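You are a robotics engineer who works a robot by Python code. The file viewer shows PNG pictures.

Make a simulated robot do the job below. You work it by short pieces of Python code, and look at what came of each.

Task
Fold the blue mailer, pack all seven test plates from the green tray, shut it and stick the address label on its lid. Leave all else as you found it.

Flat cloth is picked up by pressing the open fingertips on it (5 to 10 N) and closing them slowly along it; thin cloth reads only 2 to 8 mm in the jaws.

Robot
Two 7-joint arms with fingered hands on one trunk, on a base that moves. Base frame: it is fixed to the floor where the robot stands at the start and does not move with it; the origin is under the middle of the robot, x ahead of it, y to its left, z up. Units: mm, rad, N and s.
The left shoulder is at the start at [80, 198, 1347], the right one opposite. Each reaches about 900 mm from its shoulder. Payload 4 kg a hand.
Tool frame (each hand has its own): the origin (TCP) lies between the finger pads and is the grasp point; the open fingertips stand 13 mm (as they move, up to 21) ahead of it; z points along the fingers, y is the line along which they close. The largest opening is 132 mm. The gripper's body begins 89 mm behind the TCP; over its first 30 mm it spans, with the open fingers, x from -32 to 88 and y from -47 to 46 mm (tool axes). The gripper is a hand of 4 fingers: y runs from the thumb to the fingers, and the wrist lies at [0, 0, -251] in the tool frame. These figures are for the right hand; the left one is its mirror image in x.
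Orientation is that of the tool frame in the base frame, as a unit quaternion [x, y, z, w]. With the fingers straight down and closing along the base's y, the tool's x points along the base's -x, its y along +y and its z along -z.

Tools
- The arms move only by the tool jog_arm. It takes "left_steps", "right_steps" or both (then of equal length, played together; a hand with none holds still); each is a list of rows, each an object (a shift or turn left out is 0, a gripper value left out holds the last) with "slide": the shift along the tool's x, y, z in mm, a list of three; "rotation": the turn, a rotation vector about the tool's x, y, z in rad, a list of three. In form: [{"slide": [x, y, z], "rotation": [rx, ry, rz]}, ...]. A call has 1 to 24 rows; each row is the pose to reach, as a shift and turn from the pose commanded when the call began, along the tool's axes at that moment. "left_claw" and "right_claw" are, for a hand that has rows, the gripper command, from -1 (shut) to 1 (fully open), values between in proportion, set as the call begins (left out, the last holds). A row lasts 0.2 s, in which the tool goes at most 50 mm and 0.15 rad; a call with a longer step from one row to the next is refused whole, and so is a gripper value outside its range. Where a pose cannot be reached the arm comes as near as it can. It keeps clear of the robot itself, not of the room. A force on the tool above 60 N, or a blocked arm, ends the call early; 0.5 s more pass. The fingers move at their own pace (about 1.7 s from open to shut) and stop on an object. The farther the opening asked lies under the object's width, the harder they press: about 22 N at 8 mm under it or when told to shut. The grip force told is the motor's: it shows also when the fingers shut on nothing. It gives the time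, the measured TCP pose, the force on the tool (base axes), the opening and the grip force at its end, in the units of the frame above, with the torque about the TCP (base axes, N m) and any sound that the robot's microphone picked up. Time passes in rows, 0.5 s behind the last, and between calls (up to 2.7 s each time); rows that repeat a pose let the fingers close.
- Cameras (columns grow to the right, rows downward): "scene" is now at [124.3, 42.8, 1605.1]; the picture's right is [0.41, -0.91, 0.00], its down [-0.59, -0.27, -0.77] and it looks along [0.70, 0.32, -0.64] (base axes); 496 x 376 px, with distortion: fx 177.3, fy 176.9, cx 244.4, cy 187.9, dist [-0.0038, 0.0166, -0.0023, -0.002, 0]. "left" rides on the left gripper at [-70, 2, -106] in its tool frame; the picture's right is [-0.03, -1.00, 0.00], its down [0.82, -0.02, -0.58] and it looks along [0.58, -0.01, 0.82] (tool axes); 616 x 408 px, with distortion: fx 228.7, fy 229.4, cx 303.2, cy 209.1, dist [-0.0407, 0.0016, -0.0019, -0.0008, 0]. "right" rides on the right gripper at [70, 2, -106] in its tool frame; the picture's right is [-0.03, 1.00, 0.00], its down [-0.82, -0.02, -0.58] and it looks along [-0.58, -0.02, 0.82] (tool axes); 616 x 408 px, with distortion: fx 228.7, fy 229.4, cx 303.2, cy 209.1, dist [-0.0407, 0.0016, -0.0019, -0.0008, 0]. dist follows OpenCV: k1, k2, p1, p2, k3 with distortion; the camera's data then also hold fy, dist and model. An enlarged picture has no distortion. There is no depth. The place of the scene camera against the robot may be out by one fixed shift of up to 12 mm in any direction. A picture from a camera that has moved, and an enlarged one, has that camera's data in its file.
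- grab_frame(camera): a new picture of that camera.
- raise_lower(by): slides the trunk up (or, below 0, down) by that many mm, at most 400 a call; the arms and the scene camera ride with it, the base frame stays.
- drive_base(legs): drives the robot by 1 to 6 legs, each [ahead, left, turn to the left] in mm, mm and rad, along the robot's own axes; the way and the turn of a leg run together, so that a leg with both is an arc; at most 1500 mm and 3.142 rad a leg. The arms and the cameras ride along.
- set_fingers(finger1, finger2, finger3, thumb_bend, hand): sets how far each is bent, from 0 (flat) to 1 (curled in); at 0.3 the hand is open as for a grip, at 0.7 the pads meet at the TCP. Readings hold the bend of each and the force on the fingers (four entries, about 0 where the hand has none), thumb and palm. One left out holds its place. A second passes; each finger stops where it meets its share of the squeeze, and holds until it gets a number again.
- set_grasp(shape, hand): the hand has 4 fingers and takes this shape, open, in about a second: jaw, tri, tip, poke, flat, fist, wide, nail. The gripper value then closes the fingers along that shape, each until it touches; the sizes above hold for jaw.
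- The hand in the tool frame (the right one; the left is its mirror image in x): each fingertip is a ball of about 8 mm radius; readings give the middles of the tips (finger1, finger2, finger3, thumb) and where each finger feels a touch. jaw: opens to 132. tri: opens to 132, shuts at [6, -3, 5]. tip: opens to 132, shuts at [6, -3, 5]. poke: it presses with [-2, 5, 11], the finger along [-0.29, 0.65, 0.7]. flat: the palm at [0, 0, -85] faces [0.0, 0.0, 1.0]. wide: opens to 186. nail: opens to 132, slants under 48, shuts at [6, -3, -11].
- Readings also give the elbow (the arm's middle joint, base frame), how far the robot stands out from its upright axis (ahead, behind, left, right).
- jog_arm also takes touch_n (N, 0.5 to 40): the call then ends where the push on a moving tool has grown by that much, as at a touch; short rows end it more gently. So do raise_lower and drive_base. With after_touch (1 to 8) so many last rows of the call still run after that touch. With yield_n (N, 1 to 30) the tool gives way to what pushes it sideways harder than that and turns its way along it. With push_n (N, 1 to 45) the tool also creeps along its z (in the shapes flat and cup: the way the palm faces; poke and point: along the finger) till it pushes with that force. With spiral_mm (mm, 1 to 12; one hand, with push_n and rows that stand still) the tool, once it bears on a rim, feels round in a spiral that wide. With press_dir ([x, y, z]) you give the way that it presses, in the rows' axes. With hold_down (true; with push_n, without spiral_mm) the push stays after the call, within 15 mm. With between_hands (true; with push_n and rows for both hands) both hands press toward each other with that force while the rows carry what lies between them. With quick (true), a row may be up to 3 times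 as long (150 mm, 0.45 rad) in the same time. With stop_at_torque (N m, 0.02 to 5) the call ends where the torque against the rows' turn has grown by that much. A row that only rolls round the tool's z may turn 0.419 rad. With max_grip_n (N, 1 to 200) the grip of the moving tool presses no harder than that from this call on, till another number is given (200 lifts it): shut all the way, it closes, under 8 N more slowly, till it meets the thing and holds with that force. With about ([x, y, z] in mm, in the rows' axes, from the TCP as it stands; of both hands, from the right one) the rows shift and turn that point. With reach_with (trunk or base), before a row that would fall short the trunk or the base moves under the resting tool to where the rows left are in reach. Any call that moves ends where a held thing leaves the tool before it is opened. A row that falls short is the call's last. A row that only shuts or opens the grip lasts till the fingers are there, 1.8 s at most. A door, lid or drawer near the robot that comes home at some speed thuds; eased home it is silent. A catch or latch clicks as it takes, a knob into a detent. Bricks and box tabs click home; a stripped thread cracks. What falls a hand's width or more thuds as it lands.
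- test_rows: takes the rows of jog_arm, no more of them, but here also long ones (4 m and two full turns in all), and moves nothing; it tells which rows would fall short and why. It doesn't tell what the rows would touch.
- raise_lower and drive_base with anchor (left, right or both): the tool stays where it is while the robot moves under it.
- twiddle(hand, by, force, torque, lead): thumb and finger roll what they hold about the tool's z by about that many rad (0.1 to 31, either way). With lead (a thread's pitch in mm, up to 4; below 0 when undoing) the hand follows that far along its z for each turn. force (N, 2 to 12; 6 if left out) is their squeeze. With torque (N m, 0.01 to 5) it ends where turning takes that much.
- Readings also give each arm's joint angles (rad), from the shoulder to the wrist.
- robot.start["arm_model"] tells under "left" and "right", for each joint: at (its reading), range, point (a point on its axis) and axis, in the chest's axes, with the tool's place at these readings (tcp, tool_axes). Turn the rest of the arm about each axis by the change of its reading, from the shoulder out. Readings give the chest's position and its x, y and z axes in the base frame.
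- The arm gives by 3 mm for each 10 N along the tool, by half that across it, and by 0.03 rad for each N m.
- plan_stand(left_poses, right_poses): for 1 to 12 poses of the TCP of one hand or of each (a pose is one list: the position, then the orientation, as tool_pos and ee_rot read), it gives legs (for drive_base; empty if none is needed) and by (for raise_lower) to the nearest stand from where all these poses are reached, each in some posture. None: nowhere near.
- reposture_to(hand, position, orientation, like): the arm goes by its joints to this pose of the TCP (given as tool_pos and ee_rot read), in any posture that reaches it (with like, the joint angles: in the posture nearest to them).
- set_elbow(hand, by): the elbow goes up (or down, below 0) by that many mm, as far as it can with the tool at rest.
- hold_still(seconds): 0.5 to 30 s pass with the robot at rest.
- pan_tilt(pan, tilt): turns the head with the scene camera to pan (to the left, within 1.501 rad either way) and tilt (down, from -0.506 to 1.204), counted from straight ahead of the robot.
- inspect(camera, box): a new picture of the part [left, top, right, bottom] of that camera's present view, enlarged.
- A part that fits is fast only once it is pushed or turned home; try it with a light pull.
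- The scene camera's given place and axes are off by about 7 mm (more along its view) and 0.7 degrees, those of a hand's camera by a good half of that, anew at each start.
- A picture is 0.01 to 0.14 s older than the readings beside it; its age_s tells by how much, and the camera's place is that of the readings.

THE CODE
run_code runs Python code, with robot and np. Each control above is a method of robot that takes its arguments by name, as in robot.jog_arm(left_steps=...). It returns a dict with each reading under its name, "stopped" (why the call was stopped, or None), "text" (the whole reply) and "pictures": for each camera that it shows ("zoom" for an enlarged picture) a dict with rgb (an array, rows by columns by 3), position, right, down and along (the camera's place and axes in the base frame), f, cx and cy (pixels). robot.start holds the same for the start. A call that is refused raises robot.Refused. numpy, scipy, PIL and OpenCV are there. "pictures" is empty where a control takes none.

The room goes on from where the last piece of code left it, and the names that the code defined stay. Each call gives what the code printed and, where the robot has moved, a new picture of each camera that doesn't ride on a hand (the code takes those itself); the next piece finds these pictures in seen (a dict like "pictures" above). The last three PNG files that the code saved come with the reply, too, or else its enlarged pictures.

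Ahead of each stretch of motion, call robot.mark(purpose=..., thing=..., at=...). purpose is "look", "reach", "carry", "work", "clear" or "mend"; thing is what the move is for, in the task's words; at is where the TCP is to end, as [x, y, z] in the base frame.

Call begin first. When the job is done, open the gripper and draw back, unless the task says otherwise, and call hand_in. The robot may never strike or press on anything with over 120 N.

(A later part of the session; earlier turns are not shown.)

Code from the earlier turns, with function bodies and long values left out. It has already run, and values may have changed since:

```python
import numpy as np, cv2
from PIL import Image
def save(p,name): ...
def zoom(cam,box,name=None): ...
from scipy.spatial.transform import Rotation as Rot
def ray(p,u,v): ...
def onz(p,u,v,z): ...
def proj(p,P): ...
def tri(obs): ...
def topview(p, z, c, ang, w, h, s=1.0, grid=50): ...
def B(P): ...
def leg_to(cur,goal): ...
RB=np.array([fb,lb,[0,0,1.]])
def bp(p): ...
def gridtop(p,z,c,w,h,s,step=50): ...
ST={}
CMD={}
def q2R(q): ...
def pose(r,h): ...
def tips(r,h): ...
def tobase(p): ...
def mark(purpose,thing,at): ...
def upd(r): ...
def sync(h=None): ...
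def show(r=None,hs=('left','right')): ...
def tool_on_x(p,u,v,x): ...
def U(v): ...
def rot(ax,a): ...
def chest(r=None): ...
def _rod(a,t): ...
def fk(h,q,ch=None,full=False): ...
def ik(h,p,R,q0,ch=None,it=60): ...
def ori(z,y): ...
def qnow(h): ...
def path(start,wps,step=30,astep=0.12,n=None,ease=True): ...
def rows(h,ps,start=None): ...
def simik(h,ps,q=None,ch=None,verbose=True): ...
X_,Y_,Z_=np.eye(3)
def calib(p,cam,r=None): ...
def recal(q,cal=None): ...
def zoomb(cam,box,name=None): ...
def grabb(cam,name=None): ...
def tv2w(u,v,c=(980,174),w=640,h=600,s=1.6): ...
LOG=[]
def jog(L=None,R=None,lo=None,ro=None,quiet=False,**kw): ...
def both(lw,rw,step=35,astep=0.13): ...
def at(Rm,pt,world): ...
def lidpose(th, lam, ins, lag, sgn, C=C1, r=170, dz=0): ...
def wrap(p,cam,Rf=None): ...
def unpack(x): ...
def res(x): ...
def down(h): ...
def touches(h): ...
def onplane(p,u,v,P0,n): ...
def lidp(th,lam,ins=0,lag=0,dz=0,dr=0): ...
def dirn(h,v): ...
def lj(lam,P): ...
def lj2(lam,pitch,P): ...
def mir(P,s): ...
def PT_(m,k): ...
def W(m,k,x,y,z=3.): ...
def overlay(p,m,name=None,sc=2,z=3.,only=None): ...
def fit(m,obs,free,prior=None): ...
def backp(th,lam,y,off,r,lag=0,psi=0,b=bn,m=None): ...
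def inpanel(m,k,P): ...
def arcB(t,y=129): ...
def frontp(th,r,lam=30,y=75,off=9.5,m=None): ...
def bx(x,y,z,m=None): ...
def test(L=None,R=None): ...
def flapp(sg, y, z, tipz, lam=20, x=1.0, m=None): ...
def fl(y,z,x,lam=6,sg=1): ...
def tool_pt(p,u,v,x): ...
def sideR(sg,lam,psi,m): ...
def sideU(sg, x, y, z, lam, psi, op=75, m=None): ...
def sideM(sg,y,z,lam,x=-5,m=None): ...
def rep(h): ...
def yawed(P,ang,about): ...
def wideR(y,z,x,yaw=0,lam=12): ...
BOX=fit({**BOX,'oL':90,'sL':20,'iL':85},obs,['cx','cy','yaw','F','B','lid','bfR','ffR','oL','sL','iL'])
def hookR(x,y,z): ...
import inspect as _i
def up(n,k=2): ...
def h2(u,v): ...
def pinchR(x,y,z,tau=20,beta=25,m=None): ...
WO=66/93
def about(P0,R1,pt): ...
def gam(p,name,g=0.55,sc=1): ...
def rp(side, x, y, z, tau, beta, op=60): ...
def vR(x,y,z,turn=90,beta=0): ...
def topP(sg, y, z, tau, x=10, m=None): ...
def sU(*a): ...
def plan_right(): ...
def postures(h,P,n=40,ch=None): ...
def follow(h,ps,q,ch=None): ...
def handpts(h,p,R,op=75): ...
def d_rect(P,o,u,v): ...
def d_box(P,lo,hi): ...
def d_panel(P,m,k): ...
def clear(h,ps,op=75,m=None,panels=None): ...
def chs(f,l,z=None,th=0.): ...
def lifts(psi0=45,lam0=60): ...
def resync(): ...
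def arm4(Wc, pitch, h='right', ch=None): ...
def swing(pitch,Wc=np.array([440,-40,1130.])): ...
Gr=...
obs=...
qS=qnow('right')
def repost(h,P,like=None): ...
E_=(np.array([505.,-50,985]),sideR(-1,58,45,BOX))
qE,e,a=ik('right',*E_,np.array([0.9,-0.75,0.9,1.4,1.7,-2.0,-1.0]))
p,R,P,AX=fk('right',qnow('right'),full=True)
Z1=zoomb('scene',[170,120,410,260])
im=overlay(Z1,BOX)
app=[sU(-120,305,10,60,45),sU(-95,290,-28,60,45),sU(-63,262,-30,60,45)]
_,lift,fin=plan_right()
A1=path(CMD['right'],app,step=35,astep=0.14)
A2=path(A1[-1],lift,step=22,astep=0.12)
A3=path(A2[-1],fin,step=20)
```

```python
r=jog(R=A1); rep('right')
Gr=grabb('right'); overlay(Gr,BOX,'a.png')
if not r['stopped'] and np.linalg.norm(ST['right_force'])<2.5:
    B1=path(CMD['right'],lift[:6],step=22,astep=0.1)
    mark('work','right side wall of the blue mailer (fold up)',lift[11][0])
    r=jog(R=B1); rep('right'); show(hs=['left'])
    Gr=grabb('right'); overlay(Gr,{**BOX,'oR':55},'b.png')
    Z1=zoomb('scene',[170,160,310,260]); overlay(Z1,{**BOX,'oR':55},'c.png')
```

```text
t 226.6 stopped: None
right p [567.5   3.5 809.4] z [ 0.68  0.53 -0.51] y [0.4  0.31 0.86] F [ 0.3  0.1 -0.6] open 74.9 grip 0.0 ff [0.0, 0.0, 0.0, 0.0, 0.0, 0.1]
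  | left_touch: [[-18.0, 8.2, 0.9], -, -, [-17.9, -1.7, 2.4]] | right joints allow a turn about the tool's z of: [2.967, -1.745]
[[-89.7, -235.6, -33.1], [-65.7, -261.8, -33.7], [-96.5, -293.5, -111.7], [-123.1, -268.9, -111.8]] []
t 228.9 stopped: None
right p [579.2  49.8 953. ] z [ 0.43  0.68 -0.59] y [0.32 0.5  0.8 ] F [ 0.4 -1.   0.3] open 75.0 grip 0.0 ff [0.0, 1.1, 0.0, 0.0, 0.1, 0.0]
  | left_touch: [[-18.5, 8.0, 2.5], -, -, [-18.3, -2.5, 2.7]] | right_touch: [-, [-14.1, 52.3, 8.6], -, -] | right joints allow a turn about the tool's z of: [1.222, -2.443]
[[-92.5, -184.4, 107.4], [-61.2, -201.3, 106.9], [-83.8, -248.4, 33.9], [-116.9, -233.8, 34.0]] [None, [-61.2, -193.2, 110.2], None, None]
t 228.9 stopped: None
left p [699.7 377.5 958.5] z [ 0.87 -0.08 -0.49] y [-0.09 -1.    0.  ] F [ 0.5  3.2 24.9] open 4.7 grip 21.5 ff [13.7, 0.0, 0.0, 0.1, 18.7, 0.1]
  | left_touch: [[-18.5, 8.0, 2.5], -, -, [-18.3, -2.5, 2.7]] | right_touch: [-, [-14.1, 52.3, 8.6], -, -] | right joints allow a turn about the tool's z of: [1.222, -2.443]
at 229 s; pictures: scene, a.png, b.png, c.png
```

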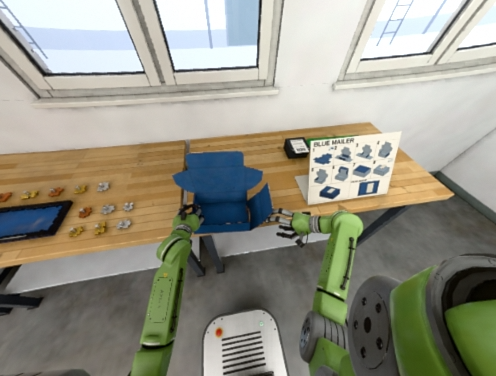

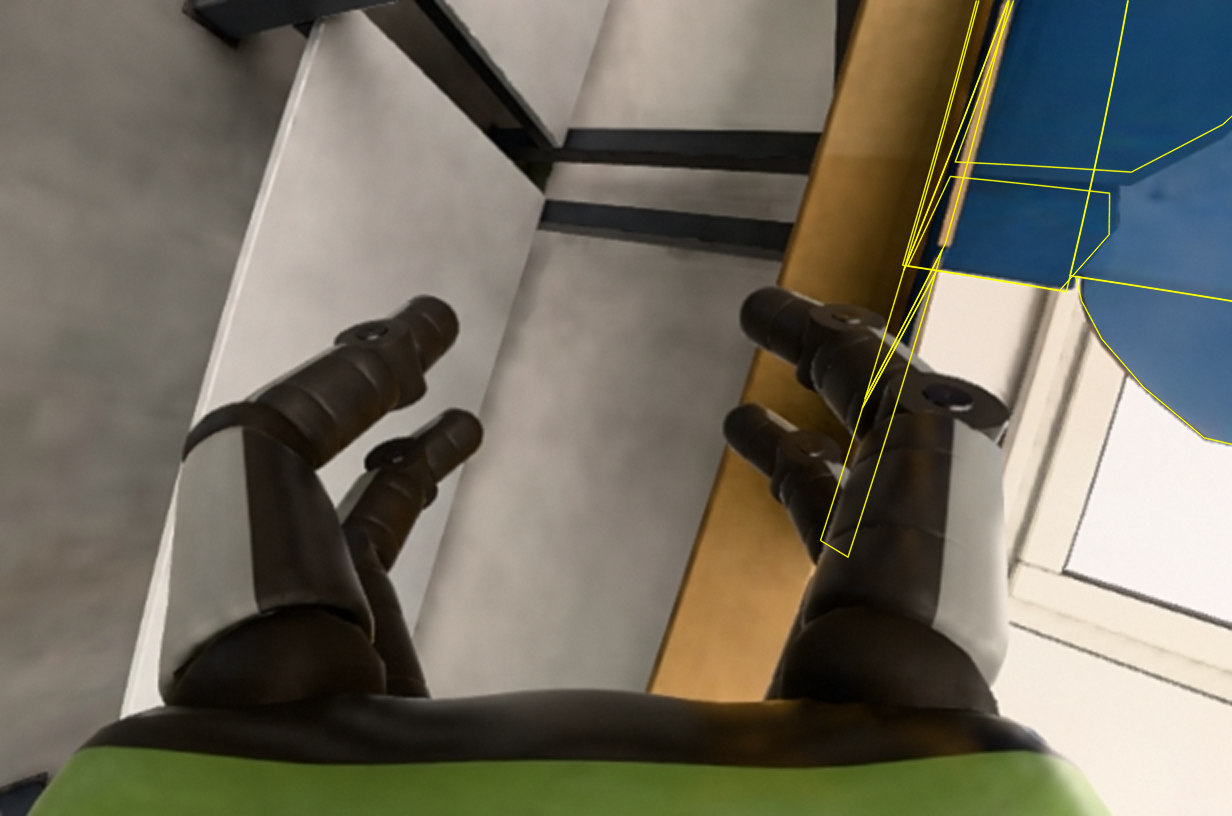

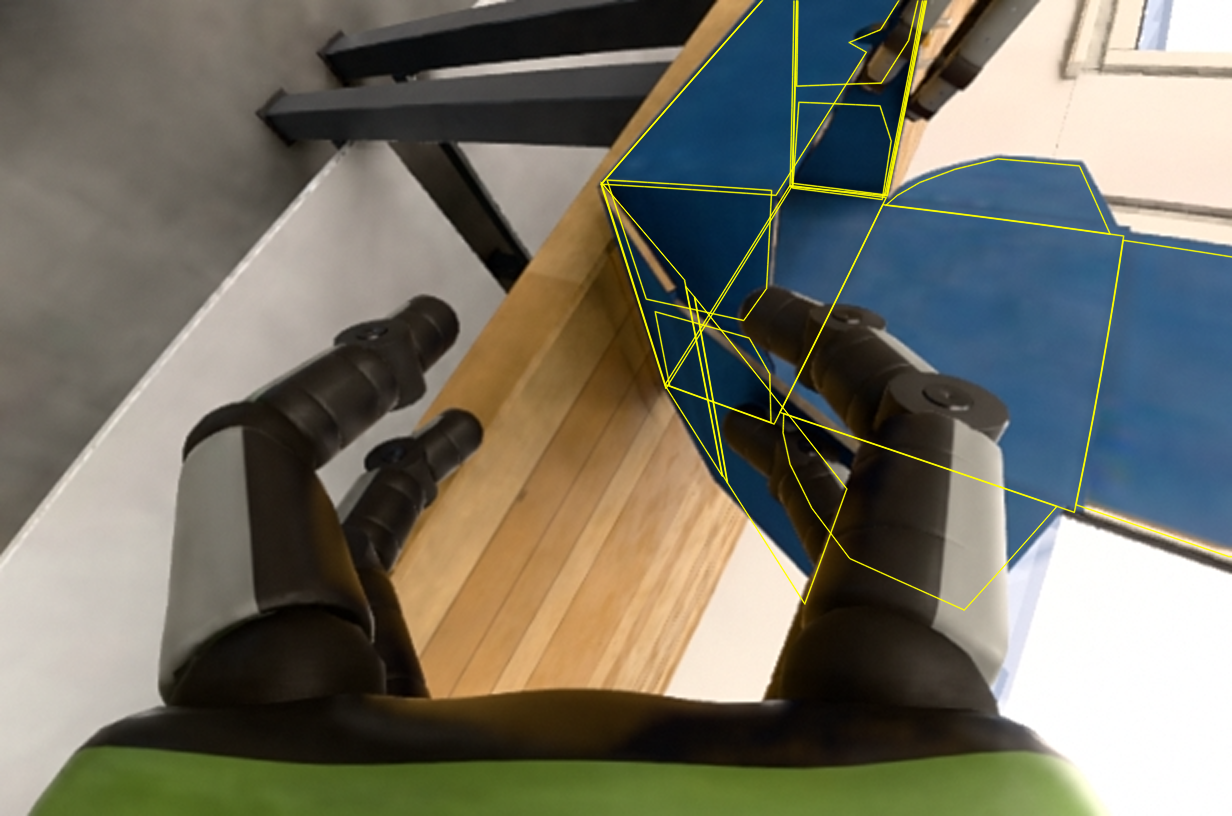

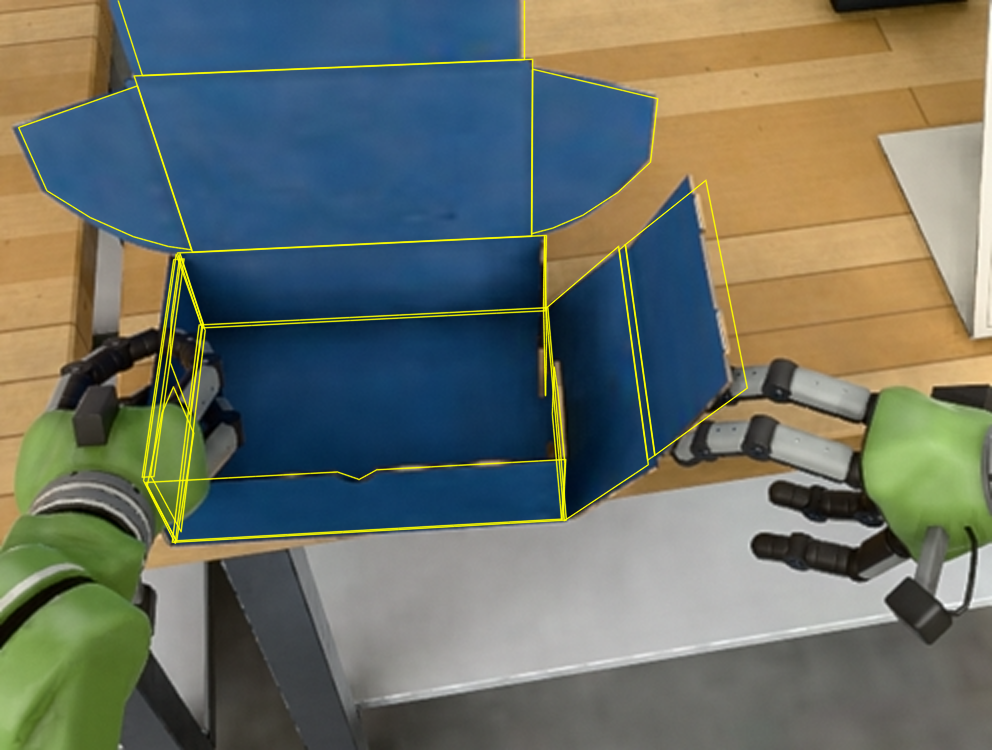

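```python
B2=path(CMD['right'],lift[6:13],step=20,astep=0.1); print(len(B2))
r=jog(R=B2); rep('right')
Z1=zoomb('scene',[170,160,310,260]); overlay(Z1,{**BOX,'oR':90,'iR':25},'a.png')
if not r['stopped'] and np.linalg.norm(ST['right_force'])<8:
    B3=path(CMD['right'],lift[13:],step=16,astep=0.1)
    mark('work','right inner wall of the blue mailer (roll over)',fin[2][0])
    r=jog(R=B3); rep('right'); show(hs=['left'])
    Gr=grabb('right'); overlay(Gr,{**BOX,'oR':90,'sR':30,'iR':60},'b.png')
    Z1=zoomb('scene',[170,160,310,260]); overlay(Z1,{**BOX,'oR':90,'sR':30,'iR':60},'c.png')
```

```text
12
t 231.8 stopped: None
right p [666.  121.9 985.5] z [ 0.08  0.7  -0.71] y [0.08 0.7  0.71] F [-1.5 -2.2  0.1] open 74.7 grip 0.0 ff [1.4, 0.9, 0.0, 0.1, 0.0, 0.0]
  | left_touch: [[-17.7, 7.8, 1.2], -, -, [-18.0, -1.2, 2.8]] | right_touch: [[19.5, 46.4, 15.3], [-16.2, 47.4, 13.3], -, -] | right joints allow a turn about the tool's z of: [4.014, -2.793]
[[-30.3, -104.9, 133.0], [5.6, -104.0, 135.0], [6.1, -166.9, 70.1], [-30.1, -168.5, 70.5]] [[-31.6, -96.0, 127.7], [4.1, -96.8, 129.7], None, None]
t 233.3 stopped: None
right p [677.1 159.6 946.9] z [ 0.07  0.65 -0.76] y [0.09 0.75 0.65] F [-1.1 -0.7  2.1] open 76.1 grip 0.1 ff [0.9, 0.9, 0.1, 0.0, 0.4, 0.0]
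  | left_touch: [[-18.4, 8.7, 1.8], -, -, [-18.5, -2.1, 3.3]] | right_touch: [[18.1, 42.1, 10.1], [-17.9, 42.4, 10.7], -, [17.5, -40.4, 9.6]] | right joints allow a turn about the tool's z of: [4.014, -2.443]
[[-22.4, -62.9, 93.6], [12.8, -62.3, 94.0], [12.8, -130.9, 33.5], [-23.5, -132.5, 32.5]] [[-23.2, -62.5, 87.0], [12.9, -62.1, 86.6], None, [-23.1, -125.3, 33.5]]
t 233.3 stopped: None
left p [699.7 377.2 958.5] z [ 0.87 -0.08 -0.49] y [-0.09 -1.    0.  ] F [ 0.6  1.7 26.1] open 4.7 grip 21.8 ff [13.7, 0.1, 0.0, 0.1, 18.7, 0.0]
  | left_touch: [[-18.4, 8.7, 1.8], -, -, [-18.5, -2.1, 3.3]] | right_touch: [[18.1, 42.1, 10.1], [-17.9, 42.4, 10.7], -, [17.5, -40.4, 9.6]] | right joints allow a turn about the tool's z of: [4.014, -2.443]
at 233 s; pictures: scene, a.png, b.png, c.png
```

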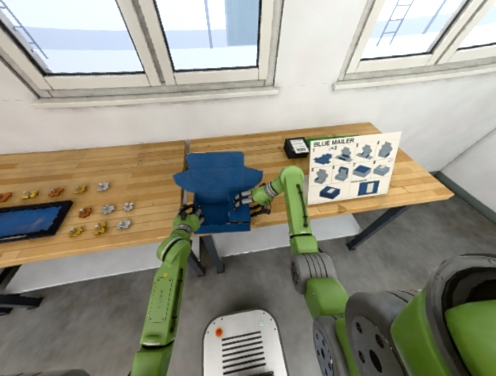

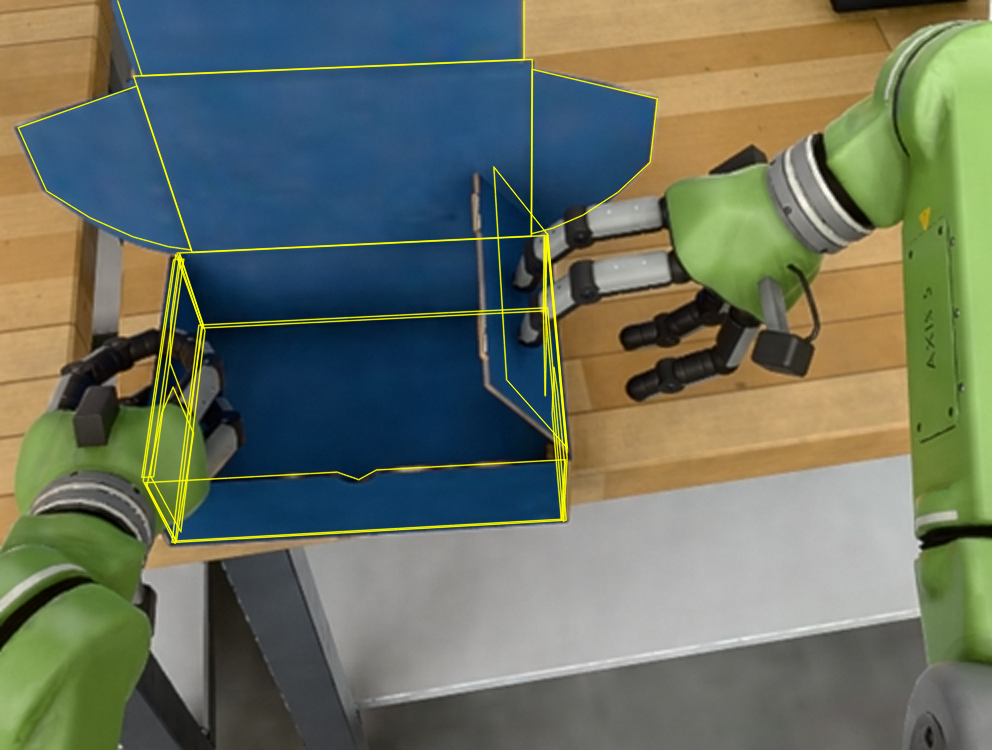

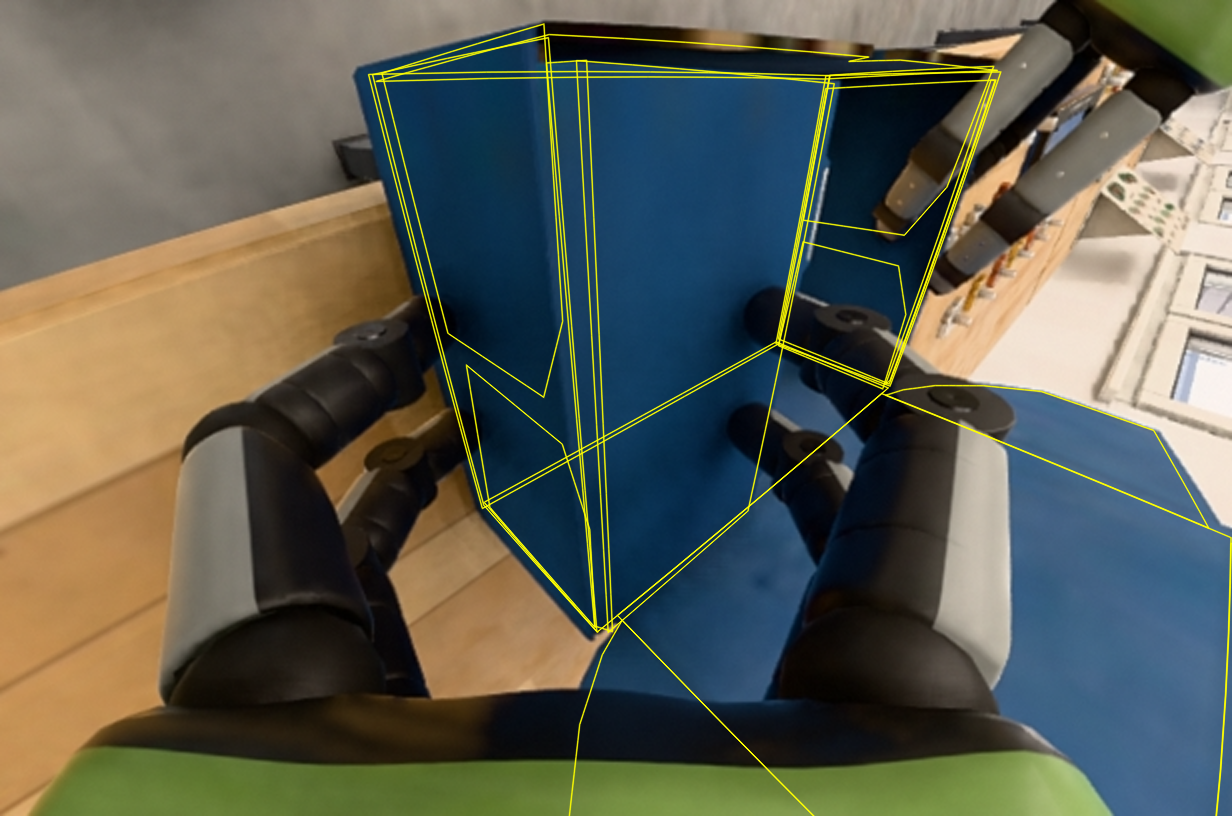

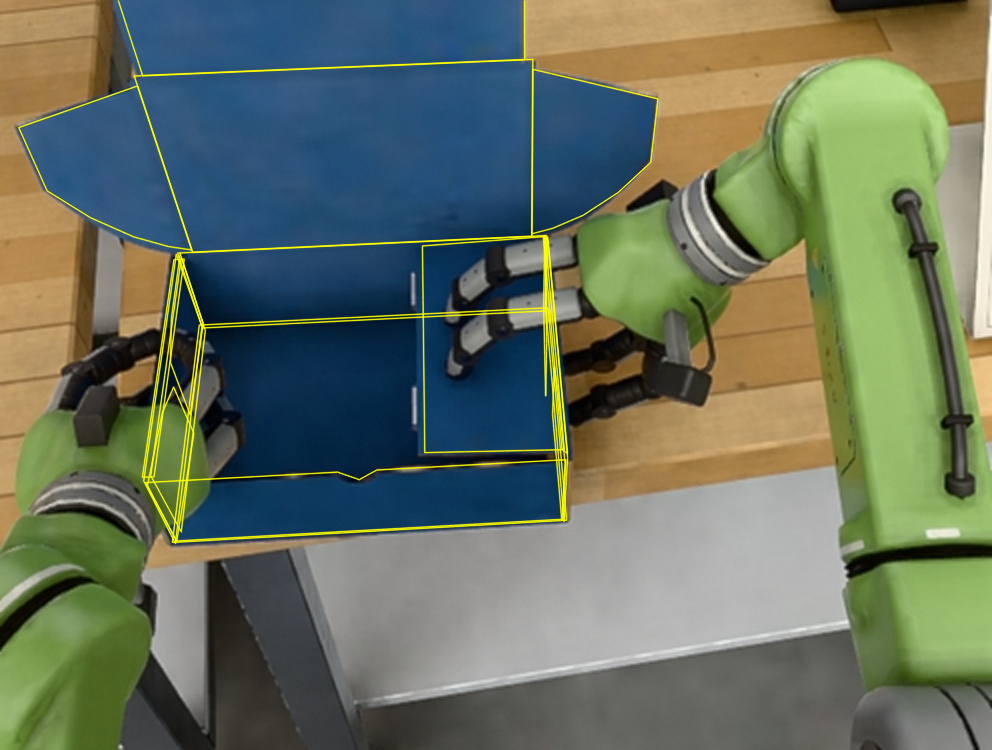

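```python
ok=True
for (y,z,lam,op) in [(97.5,56.5,31,64),(102,45,18,48)]:
    Rr=path(CMD['right'],[sideM(-1,y,z,lam,x=-4)],step=8,astep=0.1,ease=False)
    r=jog(R=Rr,ro=op*WO,touch_n=12); rep('right')
    if r['stopped']: ok=False; break
if ok:
    Rr=path(CMD['right'],[topP(-1,112,74,25,x=13),topP(-1,118.5,95,50)],step=20,astep=0.13)
    print(clear('right',Rr,42,panels=['F','B','lid','wR']))
    if test(R=Rr+[topP(-1,118.5,70,50)]):
        r=jog(R=Rr,ro=42*WO); rep('right')
Gr=grabb('right'); overlay(Gr,BOX,'b.png',only=['base','F','B'])
Z1=zoomb('scene',[190,180,290,250]); gam(Z1,'c.png',0.7,sc=2)
```

```text
t 234.2 stopped: None
right p [679.4 160.2 940.8] z [ 0.06  0.5  -0.86] y [0.1  0.86 0.51] F [-1.2 -3.1  0.6] open 60.1 grip 5.0 ff [1.1, 0.9, 2.3, 0.0, 1.9, 0.1]
  | left_touch: [[-18.4, 8.2, 0.8], -, -, [-18.0, -1.8, 2.9]] | right_touch: [[17.7, 31.7, 8.6], [-17.7, 32.3, 10.1], [-17.3, -32.2, 9.6], [19.0, -33.1, 7.7]] | right joints allow a turn about the tool's z of: [3.84, -2.618]
[[-21.6, -65.9, 75.8], [14.5, -65.6, 75.9], [14.2, -130.6, 37.4], [-21.8, -130.2, 37.0]] [[-20.7, -68.4, 69.7], [14.8, -67.3, 68.7], [14.0, -123.2, 36.4], [-22.3, -124.7, 37.5]]
t 235.2 stopped: None
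right p [678.7 157.4 932.6] z [ 0.04  0.3  -0.95] y [0.11 0.95 0.31] F [ 0.8 -0.4  1.2] open 47.8 grip 5.2 ff [1.7, 1.4, 2.3, 0.1, 2.1, 0.0]
  | left_touch: [[-17.6, 8.2, 0.9], -, -, [-18.2, -1.7, 3.9]] | right_touch: [[18.5, 25.2, 7.2], [-18.6, 25.6, 8.1], [-18.0, -23.7, 6.1], [19.0, -25.2, 7.2]] | right joints allow a turn about the tool's z of: [3.84, -2.793]
[[-21.3, -71.7, 58.1], [14.8, -72.3, 58.5], [14.6, -130.6, 39.2], [-23.4, -130.8, 38.0]] [[-21.7, -76.6, 53.7], [15.4, -76.4, 52.9], [14.2, -123.9, 39.7], [-22.8, -124.6, 38.2]]
{'F': (21, 8, 14), 'bench': (31, 0, 8), 'wR': (37, 0, 18), 'lid': (43, 0, 18), 'B': (58, 0, 4)}
every row is in reach
t 237.2 stopped: stopped in row 8 (right hand): the held thing left the tool; the commanded pose is now the measured one
right p [678.9 149.6 958.2] z [ 0.58 -0.07 -0.81] y [ 0.12  0.99 -0.  ] F [-0.6  0.6  1.5] open 41.5 grip 0.1 ff [2.1, 0.1, 0.0, 0.1, 0.0, 0.1]
  | left_touch: [[-18.2, 8.1, 0.7], -, -, [-18.0, -2.1, 2.9]] | right_touch: [[23.0, 31.1, 13.4], -, -, -] | right joints allow a turn about the tool's z of: [3.491, -2.443] | stopped in row 8 (right hand): the held thing left the tool; the commanded pose is now the measured one
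[[-14.2, -79.4, 64.1], [14.8, -82.5, 84.5], [14.5, -140.2, 84.9], [-14.6, -139.8, 62.7]] [[-13.0, -79.7, 54.0], None, None, None]
at 237 s; pictures: scene, b.png, c.png
```

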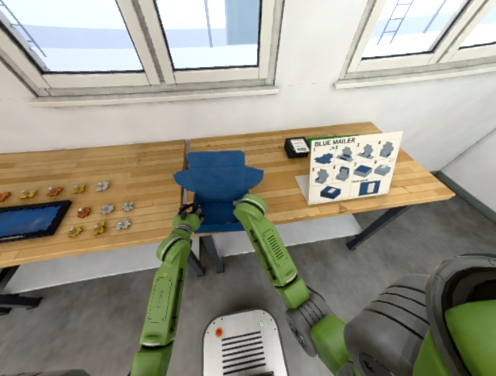

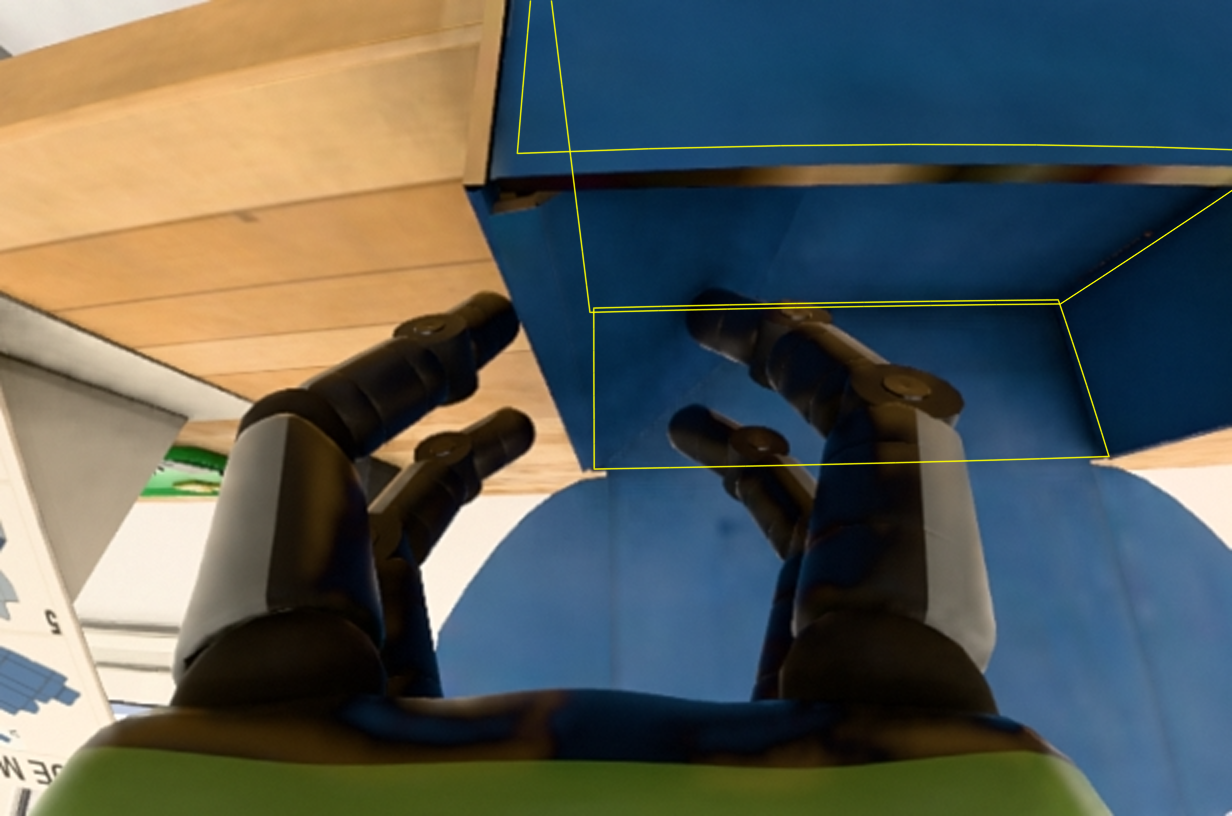

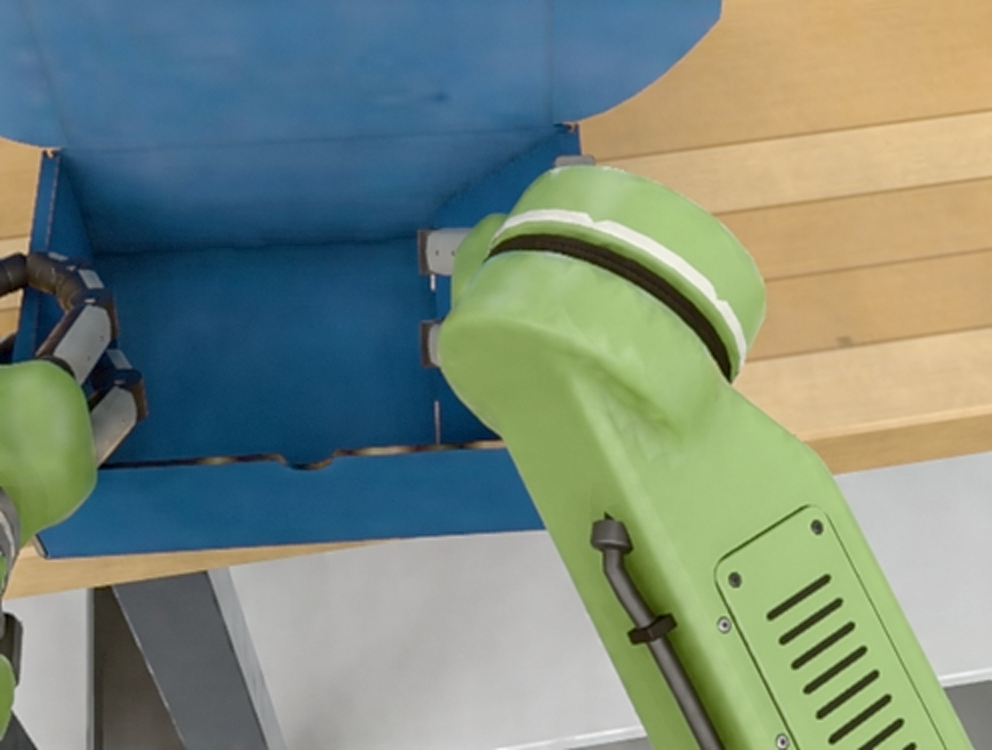

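```python
sync('right')
Pt=topP(-1,119.5,95,50)
Rr=path(CMD['right'],[Pt],step=10,astep=0.1,ease=False)
r=jog(R=Rr); rep('right')
Zr=zoomb('right',[230,120,390,260]); gam(Zr,'a.png',0.5,sc=2)
if not r['stopped']:
    mark('work','right inner wall of the blue mailer (press tabs home)',topP(-1,119.5,90,50)[0])
    r=jog(R=[Pt]*8,ro=0); rep('right'); print(ST['right_fingertips'])
    Zr=zoomb('right',[230,120,390,260]); gam(Zr,'b.png',0.5,sc=2)
    Z1=zoomb('scene',[190,180,290,250]); gam(Z1,'c.png',0.7,sc=2)
```

```text
t 238.3 stopped: None
right p [673.5 140.9 965. ] z [ 0.76 -0.08 -0.65] y [0.1  0.99 0.  ] F [-0.6  3.2  1.7] open 41.4 grip 0.1 ff [3.0, 0.0, 0.1, 0.0, 0.0, 0.1]
  | left_touch: [[-18.5, 7.6, 0.4], -, -, [-17.9, 0.1, 3.0]] | right_touch: [[23.5, 29.9, 12.6], -, -, -] | right joints allow a turn about the tool's z of: [3.665, -2.269]
[[-15.4, -88.8, 68.6], [8.0, -91.6, 95.2], [8.5, -149.3, 95.4], [-14.6, -149.2, 67.0]] [[-12.8, -90.2, 59.2], None, None, None]
t 241.3 stopped: None
right p [672.8 138.4 962.1] z [ 0.76 -0.09 -0.65] y [ 0.11  0.99 -0.01] F [-0.3 -6.   0.9] open 7.5 grip 22.1 ff [11.6, 0.0, 0.0, 0.0, 17.4, 0.0]
  | left_mean force: [0.61, 0.02, 3.42] | left_touch: [[-17.3, 8.6, 0.6], -, -, [-18.7, -1.8, 2.6]] | right_mean force: [0.17, -0.68, 1.52] | right_touch: [[19.4, 15.1, 2.6], -, -, [18.4, 0.4, 2.4]] | right joints allow a turn about the tool's z of: [3.665, -2.269]
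[[-17.7, -102.7, 67.4], [7.4, -116.3, 93.1], [7.3, -125.3, 93.8], [-17.1, -127.5, 65.8]] [[-17.9, -107.7, 65.7], None, None, [-17.4, -122.3, 66.7]]
[[17.9, 20.0, 1.7], [-17.8, 6.1, 4.3], [-18.2, -2.9, 3.8], [18.9, -4.8, 3.2]]
at 241 s; pictures: scene, a.png, b.png, c.png
```

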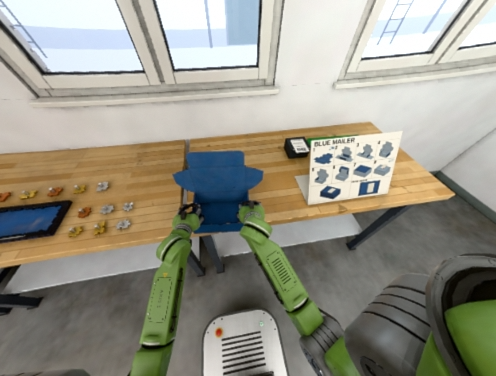

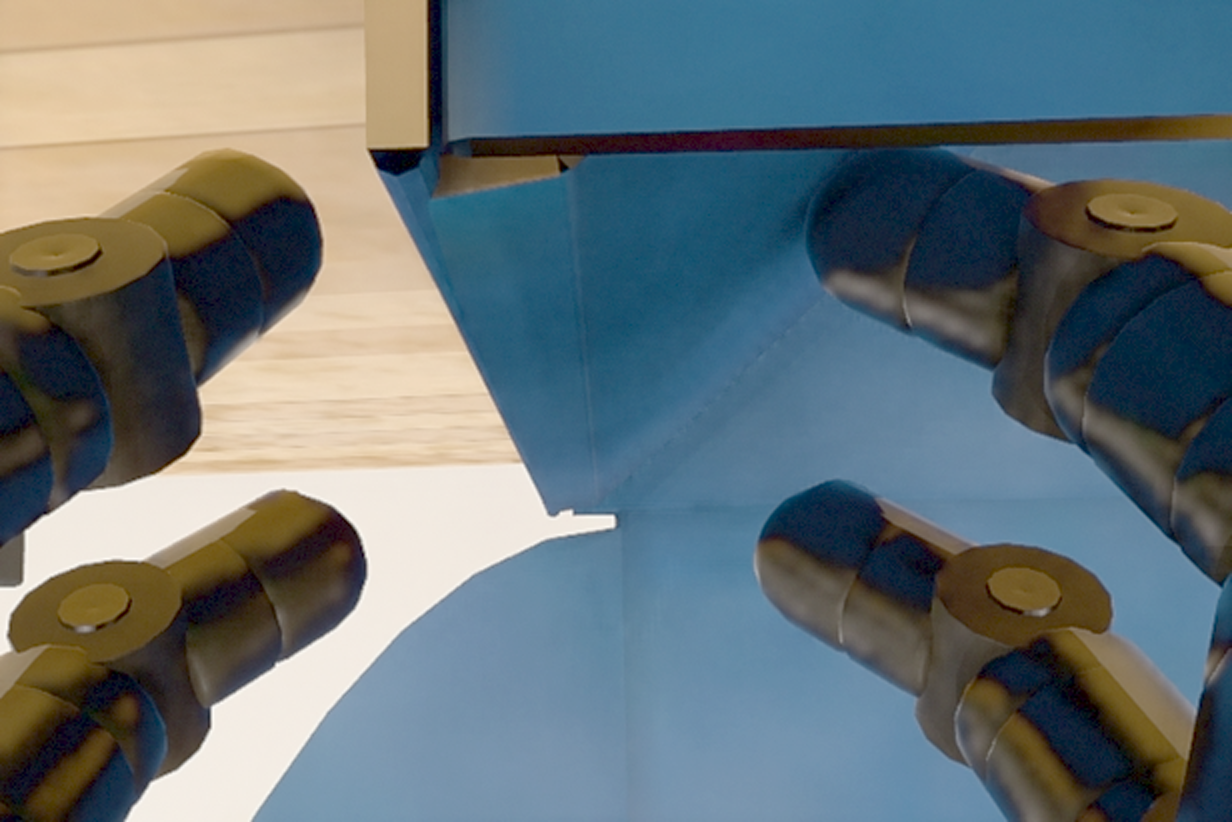

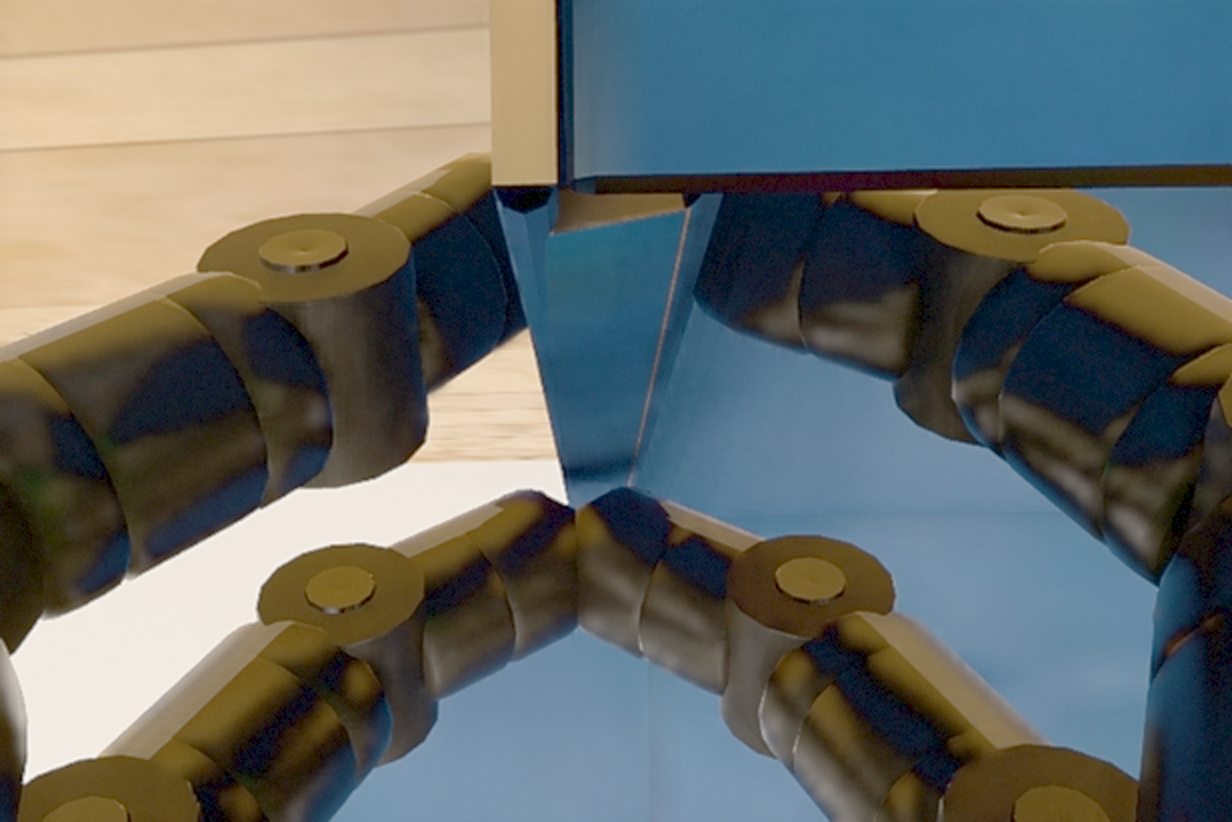

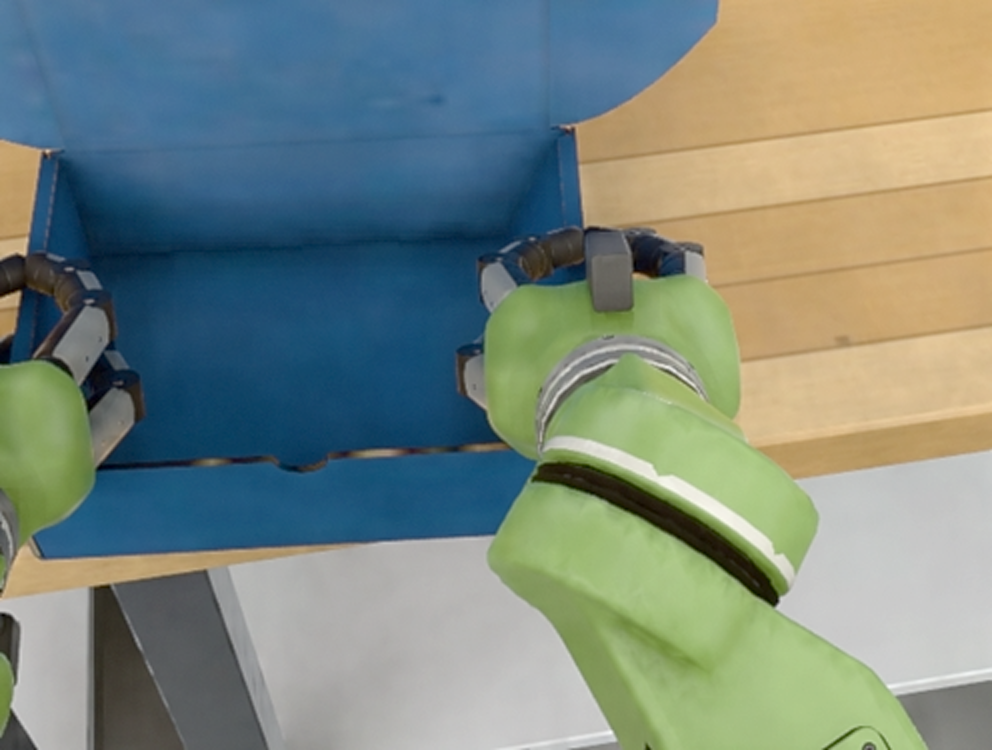

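```python
sync('left'); print(inpanel(BOX,'base',CMD['left'][0]))
Pv=topP(-1,110,42,22,x=16)
Rr=path(CMD['right'],[topP(-1,113,80,42,x=12),Pv],step=18,astep=0.12)
print(len(Rr),clear('right',Rr,40,panels=['F','B','lid','wR']))
r=jog(R=[CMD['right']]*2+Rr,ro=42*WO); rep('right')
if not r['stopped']:
    Pv2=topP(-1,118.5,41,22,x=16)
    r=jog(R=path(CMD['right'],[Pv2],n=3,ease=False)+[Pv2]*5,ro=0); rep('right'); print(ST['right_fingertips'])
Zr=zoomb('right',[230,0,400,150]); gam(Zr,'b.png',0.5,sc=2)
Z1=zoomb('scene',[190,180,290,250]); gam(Z1,'c.png',0.7,sc=2)
```

```text
[ -3.9 118.6  78.3]
6 {'F': (17, 5, 16), 'bench': (21, 5, 8), 'B': (55, 5, 4), 'lid': (61, 2, 4), 'wR': (63, 1, 0)}
t 247.2 stopped: None
right p [677.8 151.2 920.9] z [ 0.37 -0.04 -0.93] y [ 0.11  0.99 -0.  ] F [-0.1  1.8  1. ] open 43.2 grip 0.0 ff [0.9, 0.0, 0.0, 0.0, 0.1, 0.0]
  | left_touch: [[-18.7, 7.5, 1.5], -, -, [-18.3, -1.9, 2.9]] | right_touch: [[19.2, 30.9, 9.2], -, -, -] | right joints allow a turn about the tool's z of: [3.665, -2.443]
[[-18.5, -73.0, 28.4], [14.9, -80.0, 41.9], [15.2, -138.2, 42.9], [-19.7, -138.3, 29.6]] [[-18.3, -78.5, 25.3], None, None, None]
t 249.3 stopped: None
right p [674.8 138.6 919.4] z [ 0.37 -0.05 -0.93] y [ 0.11  0.99 -0.01] F [ -1.5 -10.1  -0.6] open 15.1 grip 21.6 ff [8.6, 13.4, 16.2, 0.0, 15.8, 0.0]
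  | left_mean force: [-1.52, 2.78, 4.19] | left_touch: [[-17.4, 7.3, 0.8], -, -, [-18.2, -2.4, 4.0]] | right_mean force: [0.76, -2.95, 0.42] | right_touch: [[17.9, 8.8, 0.4], [-17.8, 9.5, 1.0], [-18.8, 0.4, 1.8], [19.1, -0.3, 2.0]] | right joints allow a turn about the tool's z of: [3.665, -2.443]
[[-22.5, -107.3, 31.7], [11.4, -108.5, 45.2], [12.2, -126.3, 45.4], [-21.2, -127.4, 30.6]] [[-21.8, -113.5, 32.5], [11.5, -112.6, 45.2], [12.8, -121.7, 44.9], [-22.3, -122.6, 30.7]]
[[18.8, 15.0, 0.9], [-17.7, 13.6, 0.9], [-18.4, -4.2, 1.1], [18.1, -5.1, 2.5]]
at 250 s; pictures: scene, b.png, c.png
```

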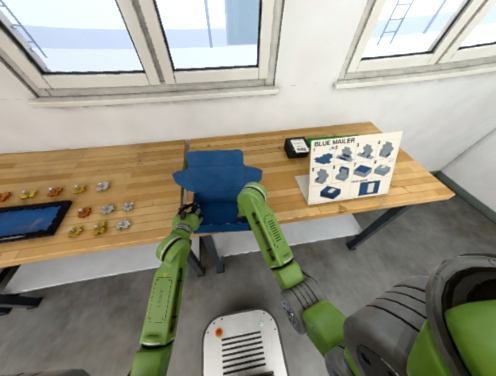

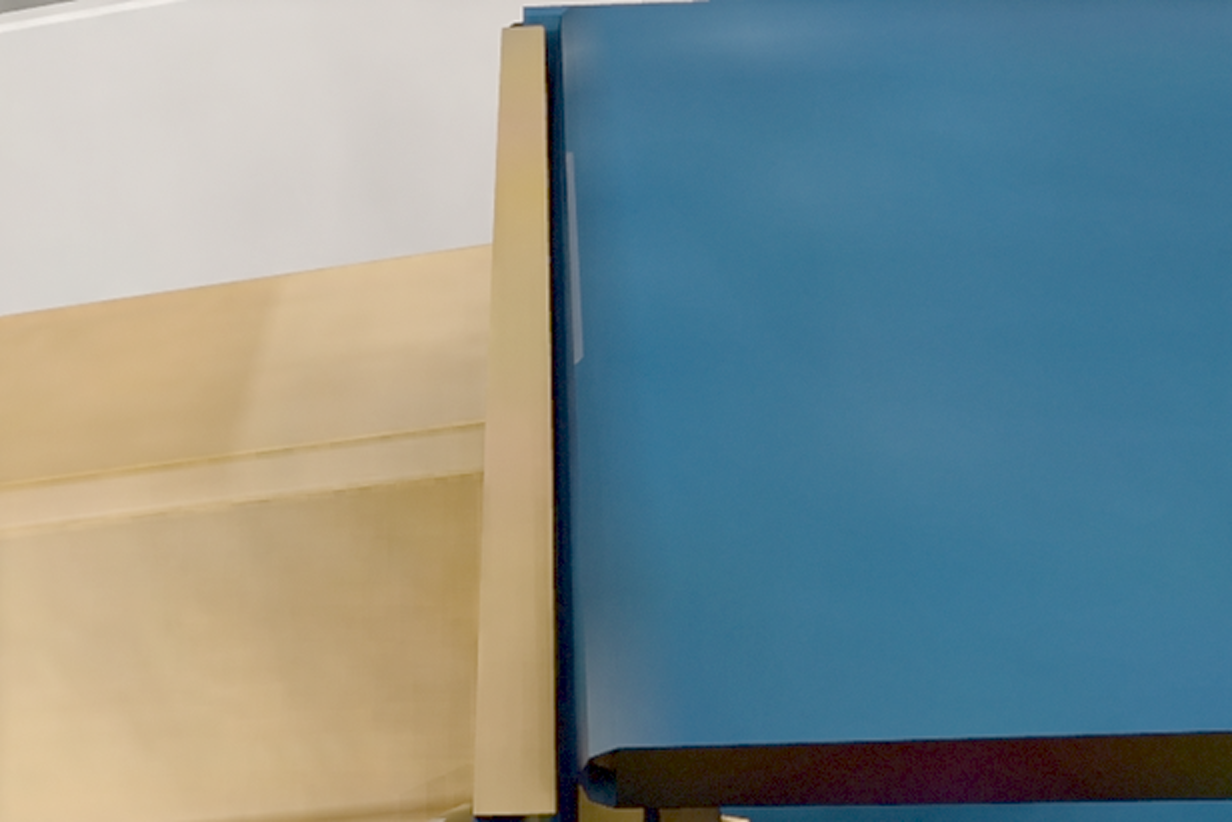

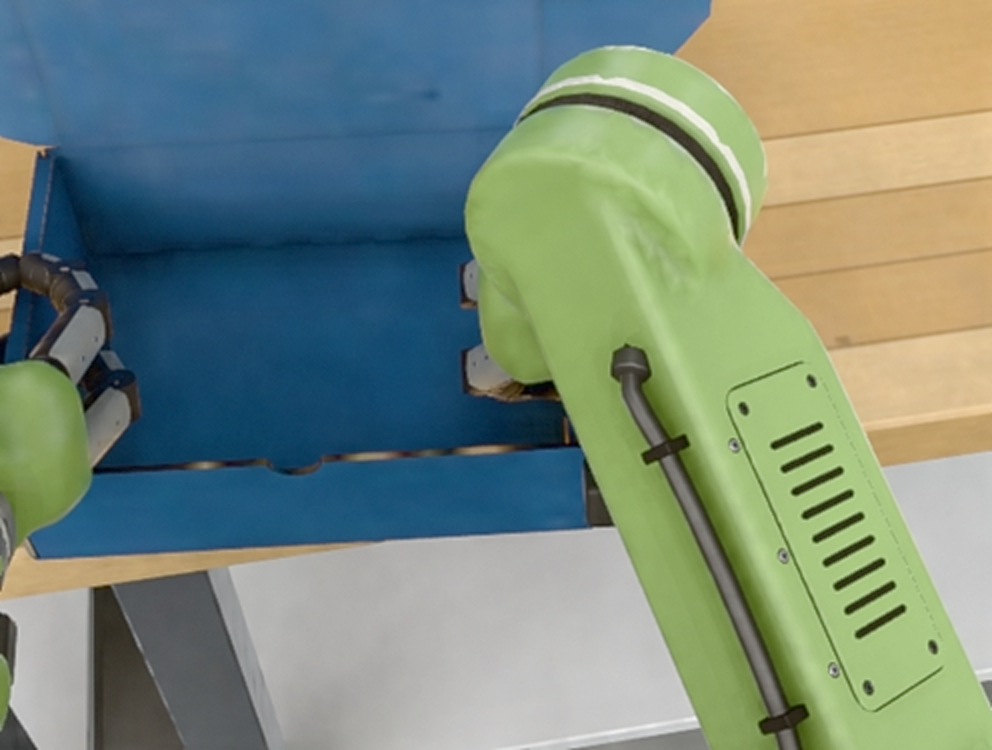

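```python
Za=zoomb('scene',[236,212,256,230]); gam(Za,'a.png',0.5,sc=2)
p0,R0=CMD['right']; Rb,_=PT_(BOX,'base')
Pq=(p0+Rb@np.array([0,-3.,-20.]),R0@rot(X_,0))
r=jog(R=path(CMD['right'],[Pq],n=5,ease=False)+[Pq]); rep('right'); show(hs=['left'])
Zb=zoomb('scene',[236,212,256,230]); gam(Zb,'b.png',0.5,sc=2)
Zr=zoomb('right',[250,90,370,190]); gam(Zr,'c.png',0.5,sc=2)
```

```text
t 251.2 stopped: None
right p [676.6 138.1 916.4] z [ 0.38 -0.04 -0.92] y [ 0.1   0.99 -0.  ] F [-3.4 -9.9 25.2] open 12.1 grip 22.3 ff [13.2, 18.9, 20.3, 0.0, 22.7, 0.0]
  | left_touch: [[-17.5, 6.5, 1.4], -, -, [-18.5, -2.0, 4.6]] | right_touch: [[17.8, 10.6, 0.8], [-18.0, 11.6, 1.6], [-18.6, 1.3, 1.5], [17.8, 0.4, 1.6]] | right joints allow a turn about the tool's z of: [3.665, -2.443] | heard: click, click
[[-19.7, -106.5, 29.2], [14.0, -106.9, 41.4], [14.5, -125.4, 41.6], [-19.3, -125.1, 27.9]] [[-19.6, -112.0, 28.9], [13.6, -110.7, 42.1], [14.3, -121.0, 42.4], [-19.3, -122.2, 28.2]]
t 251.2 stopped: None
left p [702.  381.2 957.4] z [ 0.87 -0.07 -0.49] y [-0.09 -1.   -0.  ] F [3.8 8.3 2.6] open 3.3 grip 21.8 ff [12.7, 0.1, 0.1, 0.0, 20.4, 0.0]
  | left_touch: [[-17.5, 6.5, 1.4], -, -, [-18.5, -2.0, 4.6]] | right_touch: [[17.8, 10.6, 0.8], [-18.0, 11.6, 1.6], [-18.6, 1.3, 1.5], [17.8, 0.4, 1.6]] | right joints allow a turn about the tool's z of: [3.665, -2.443] | heard: click, click
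at 251 s; pictures: scene, a.png, b.png, c.png
```

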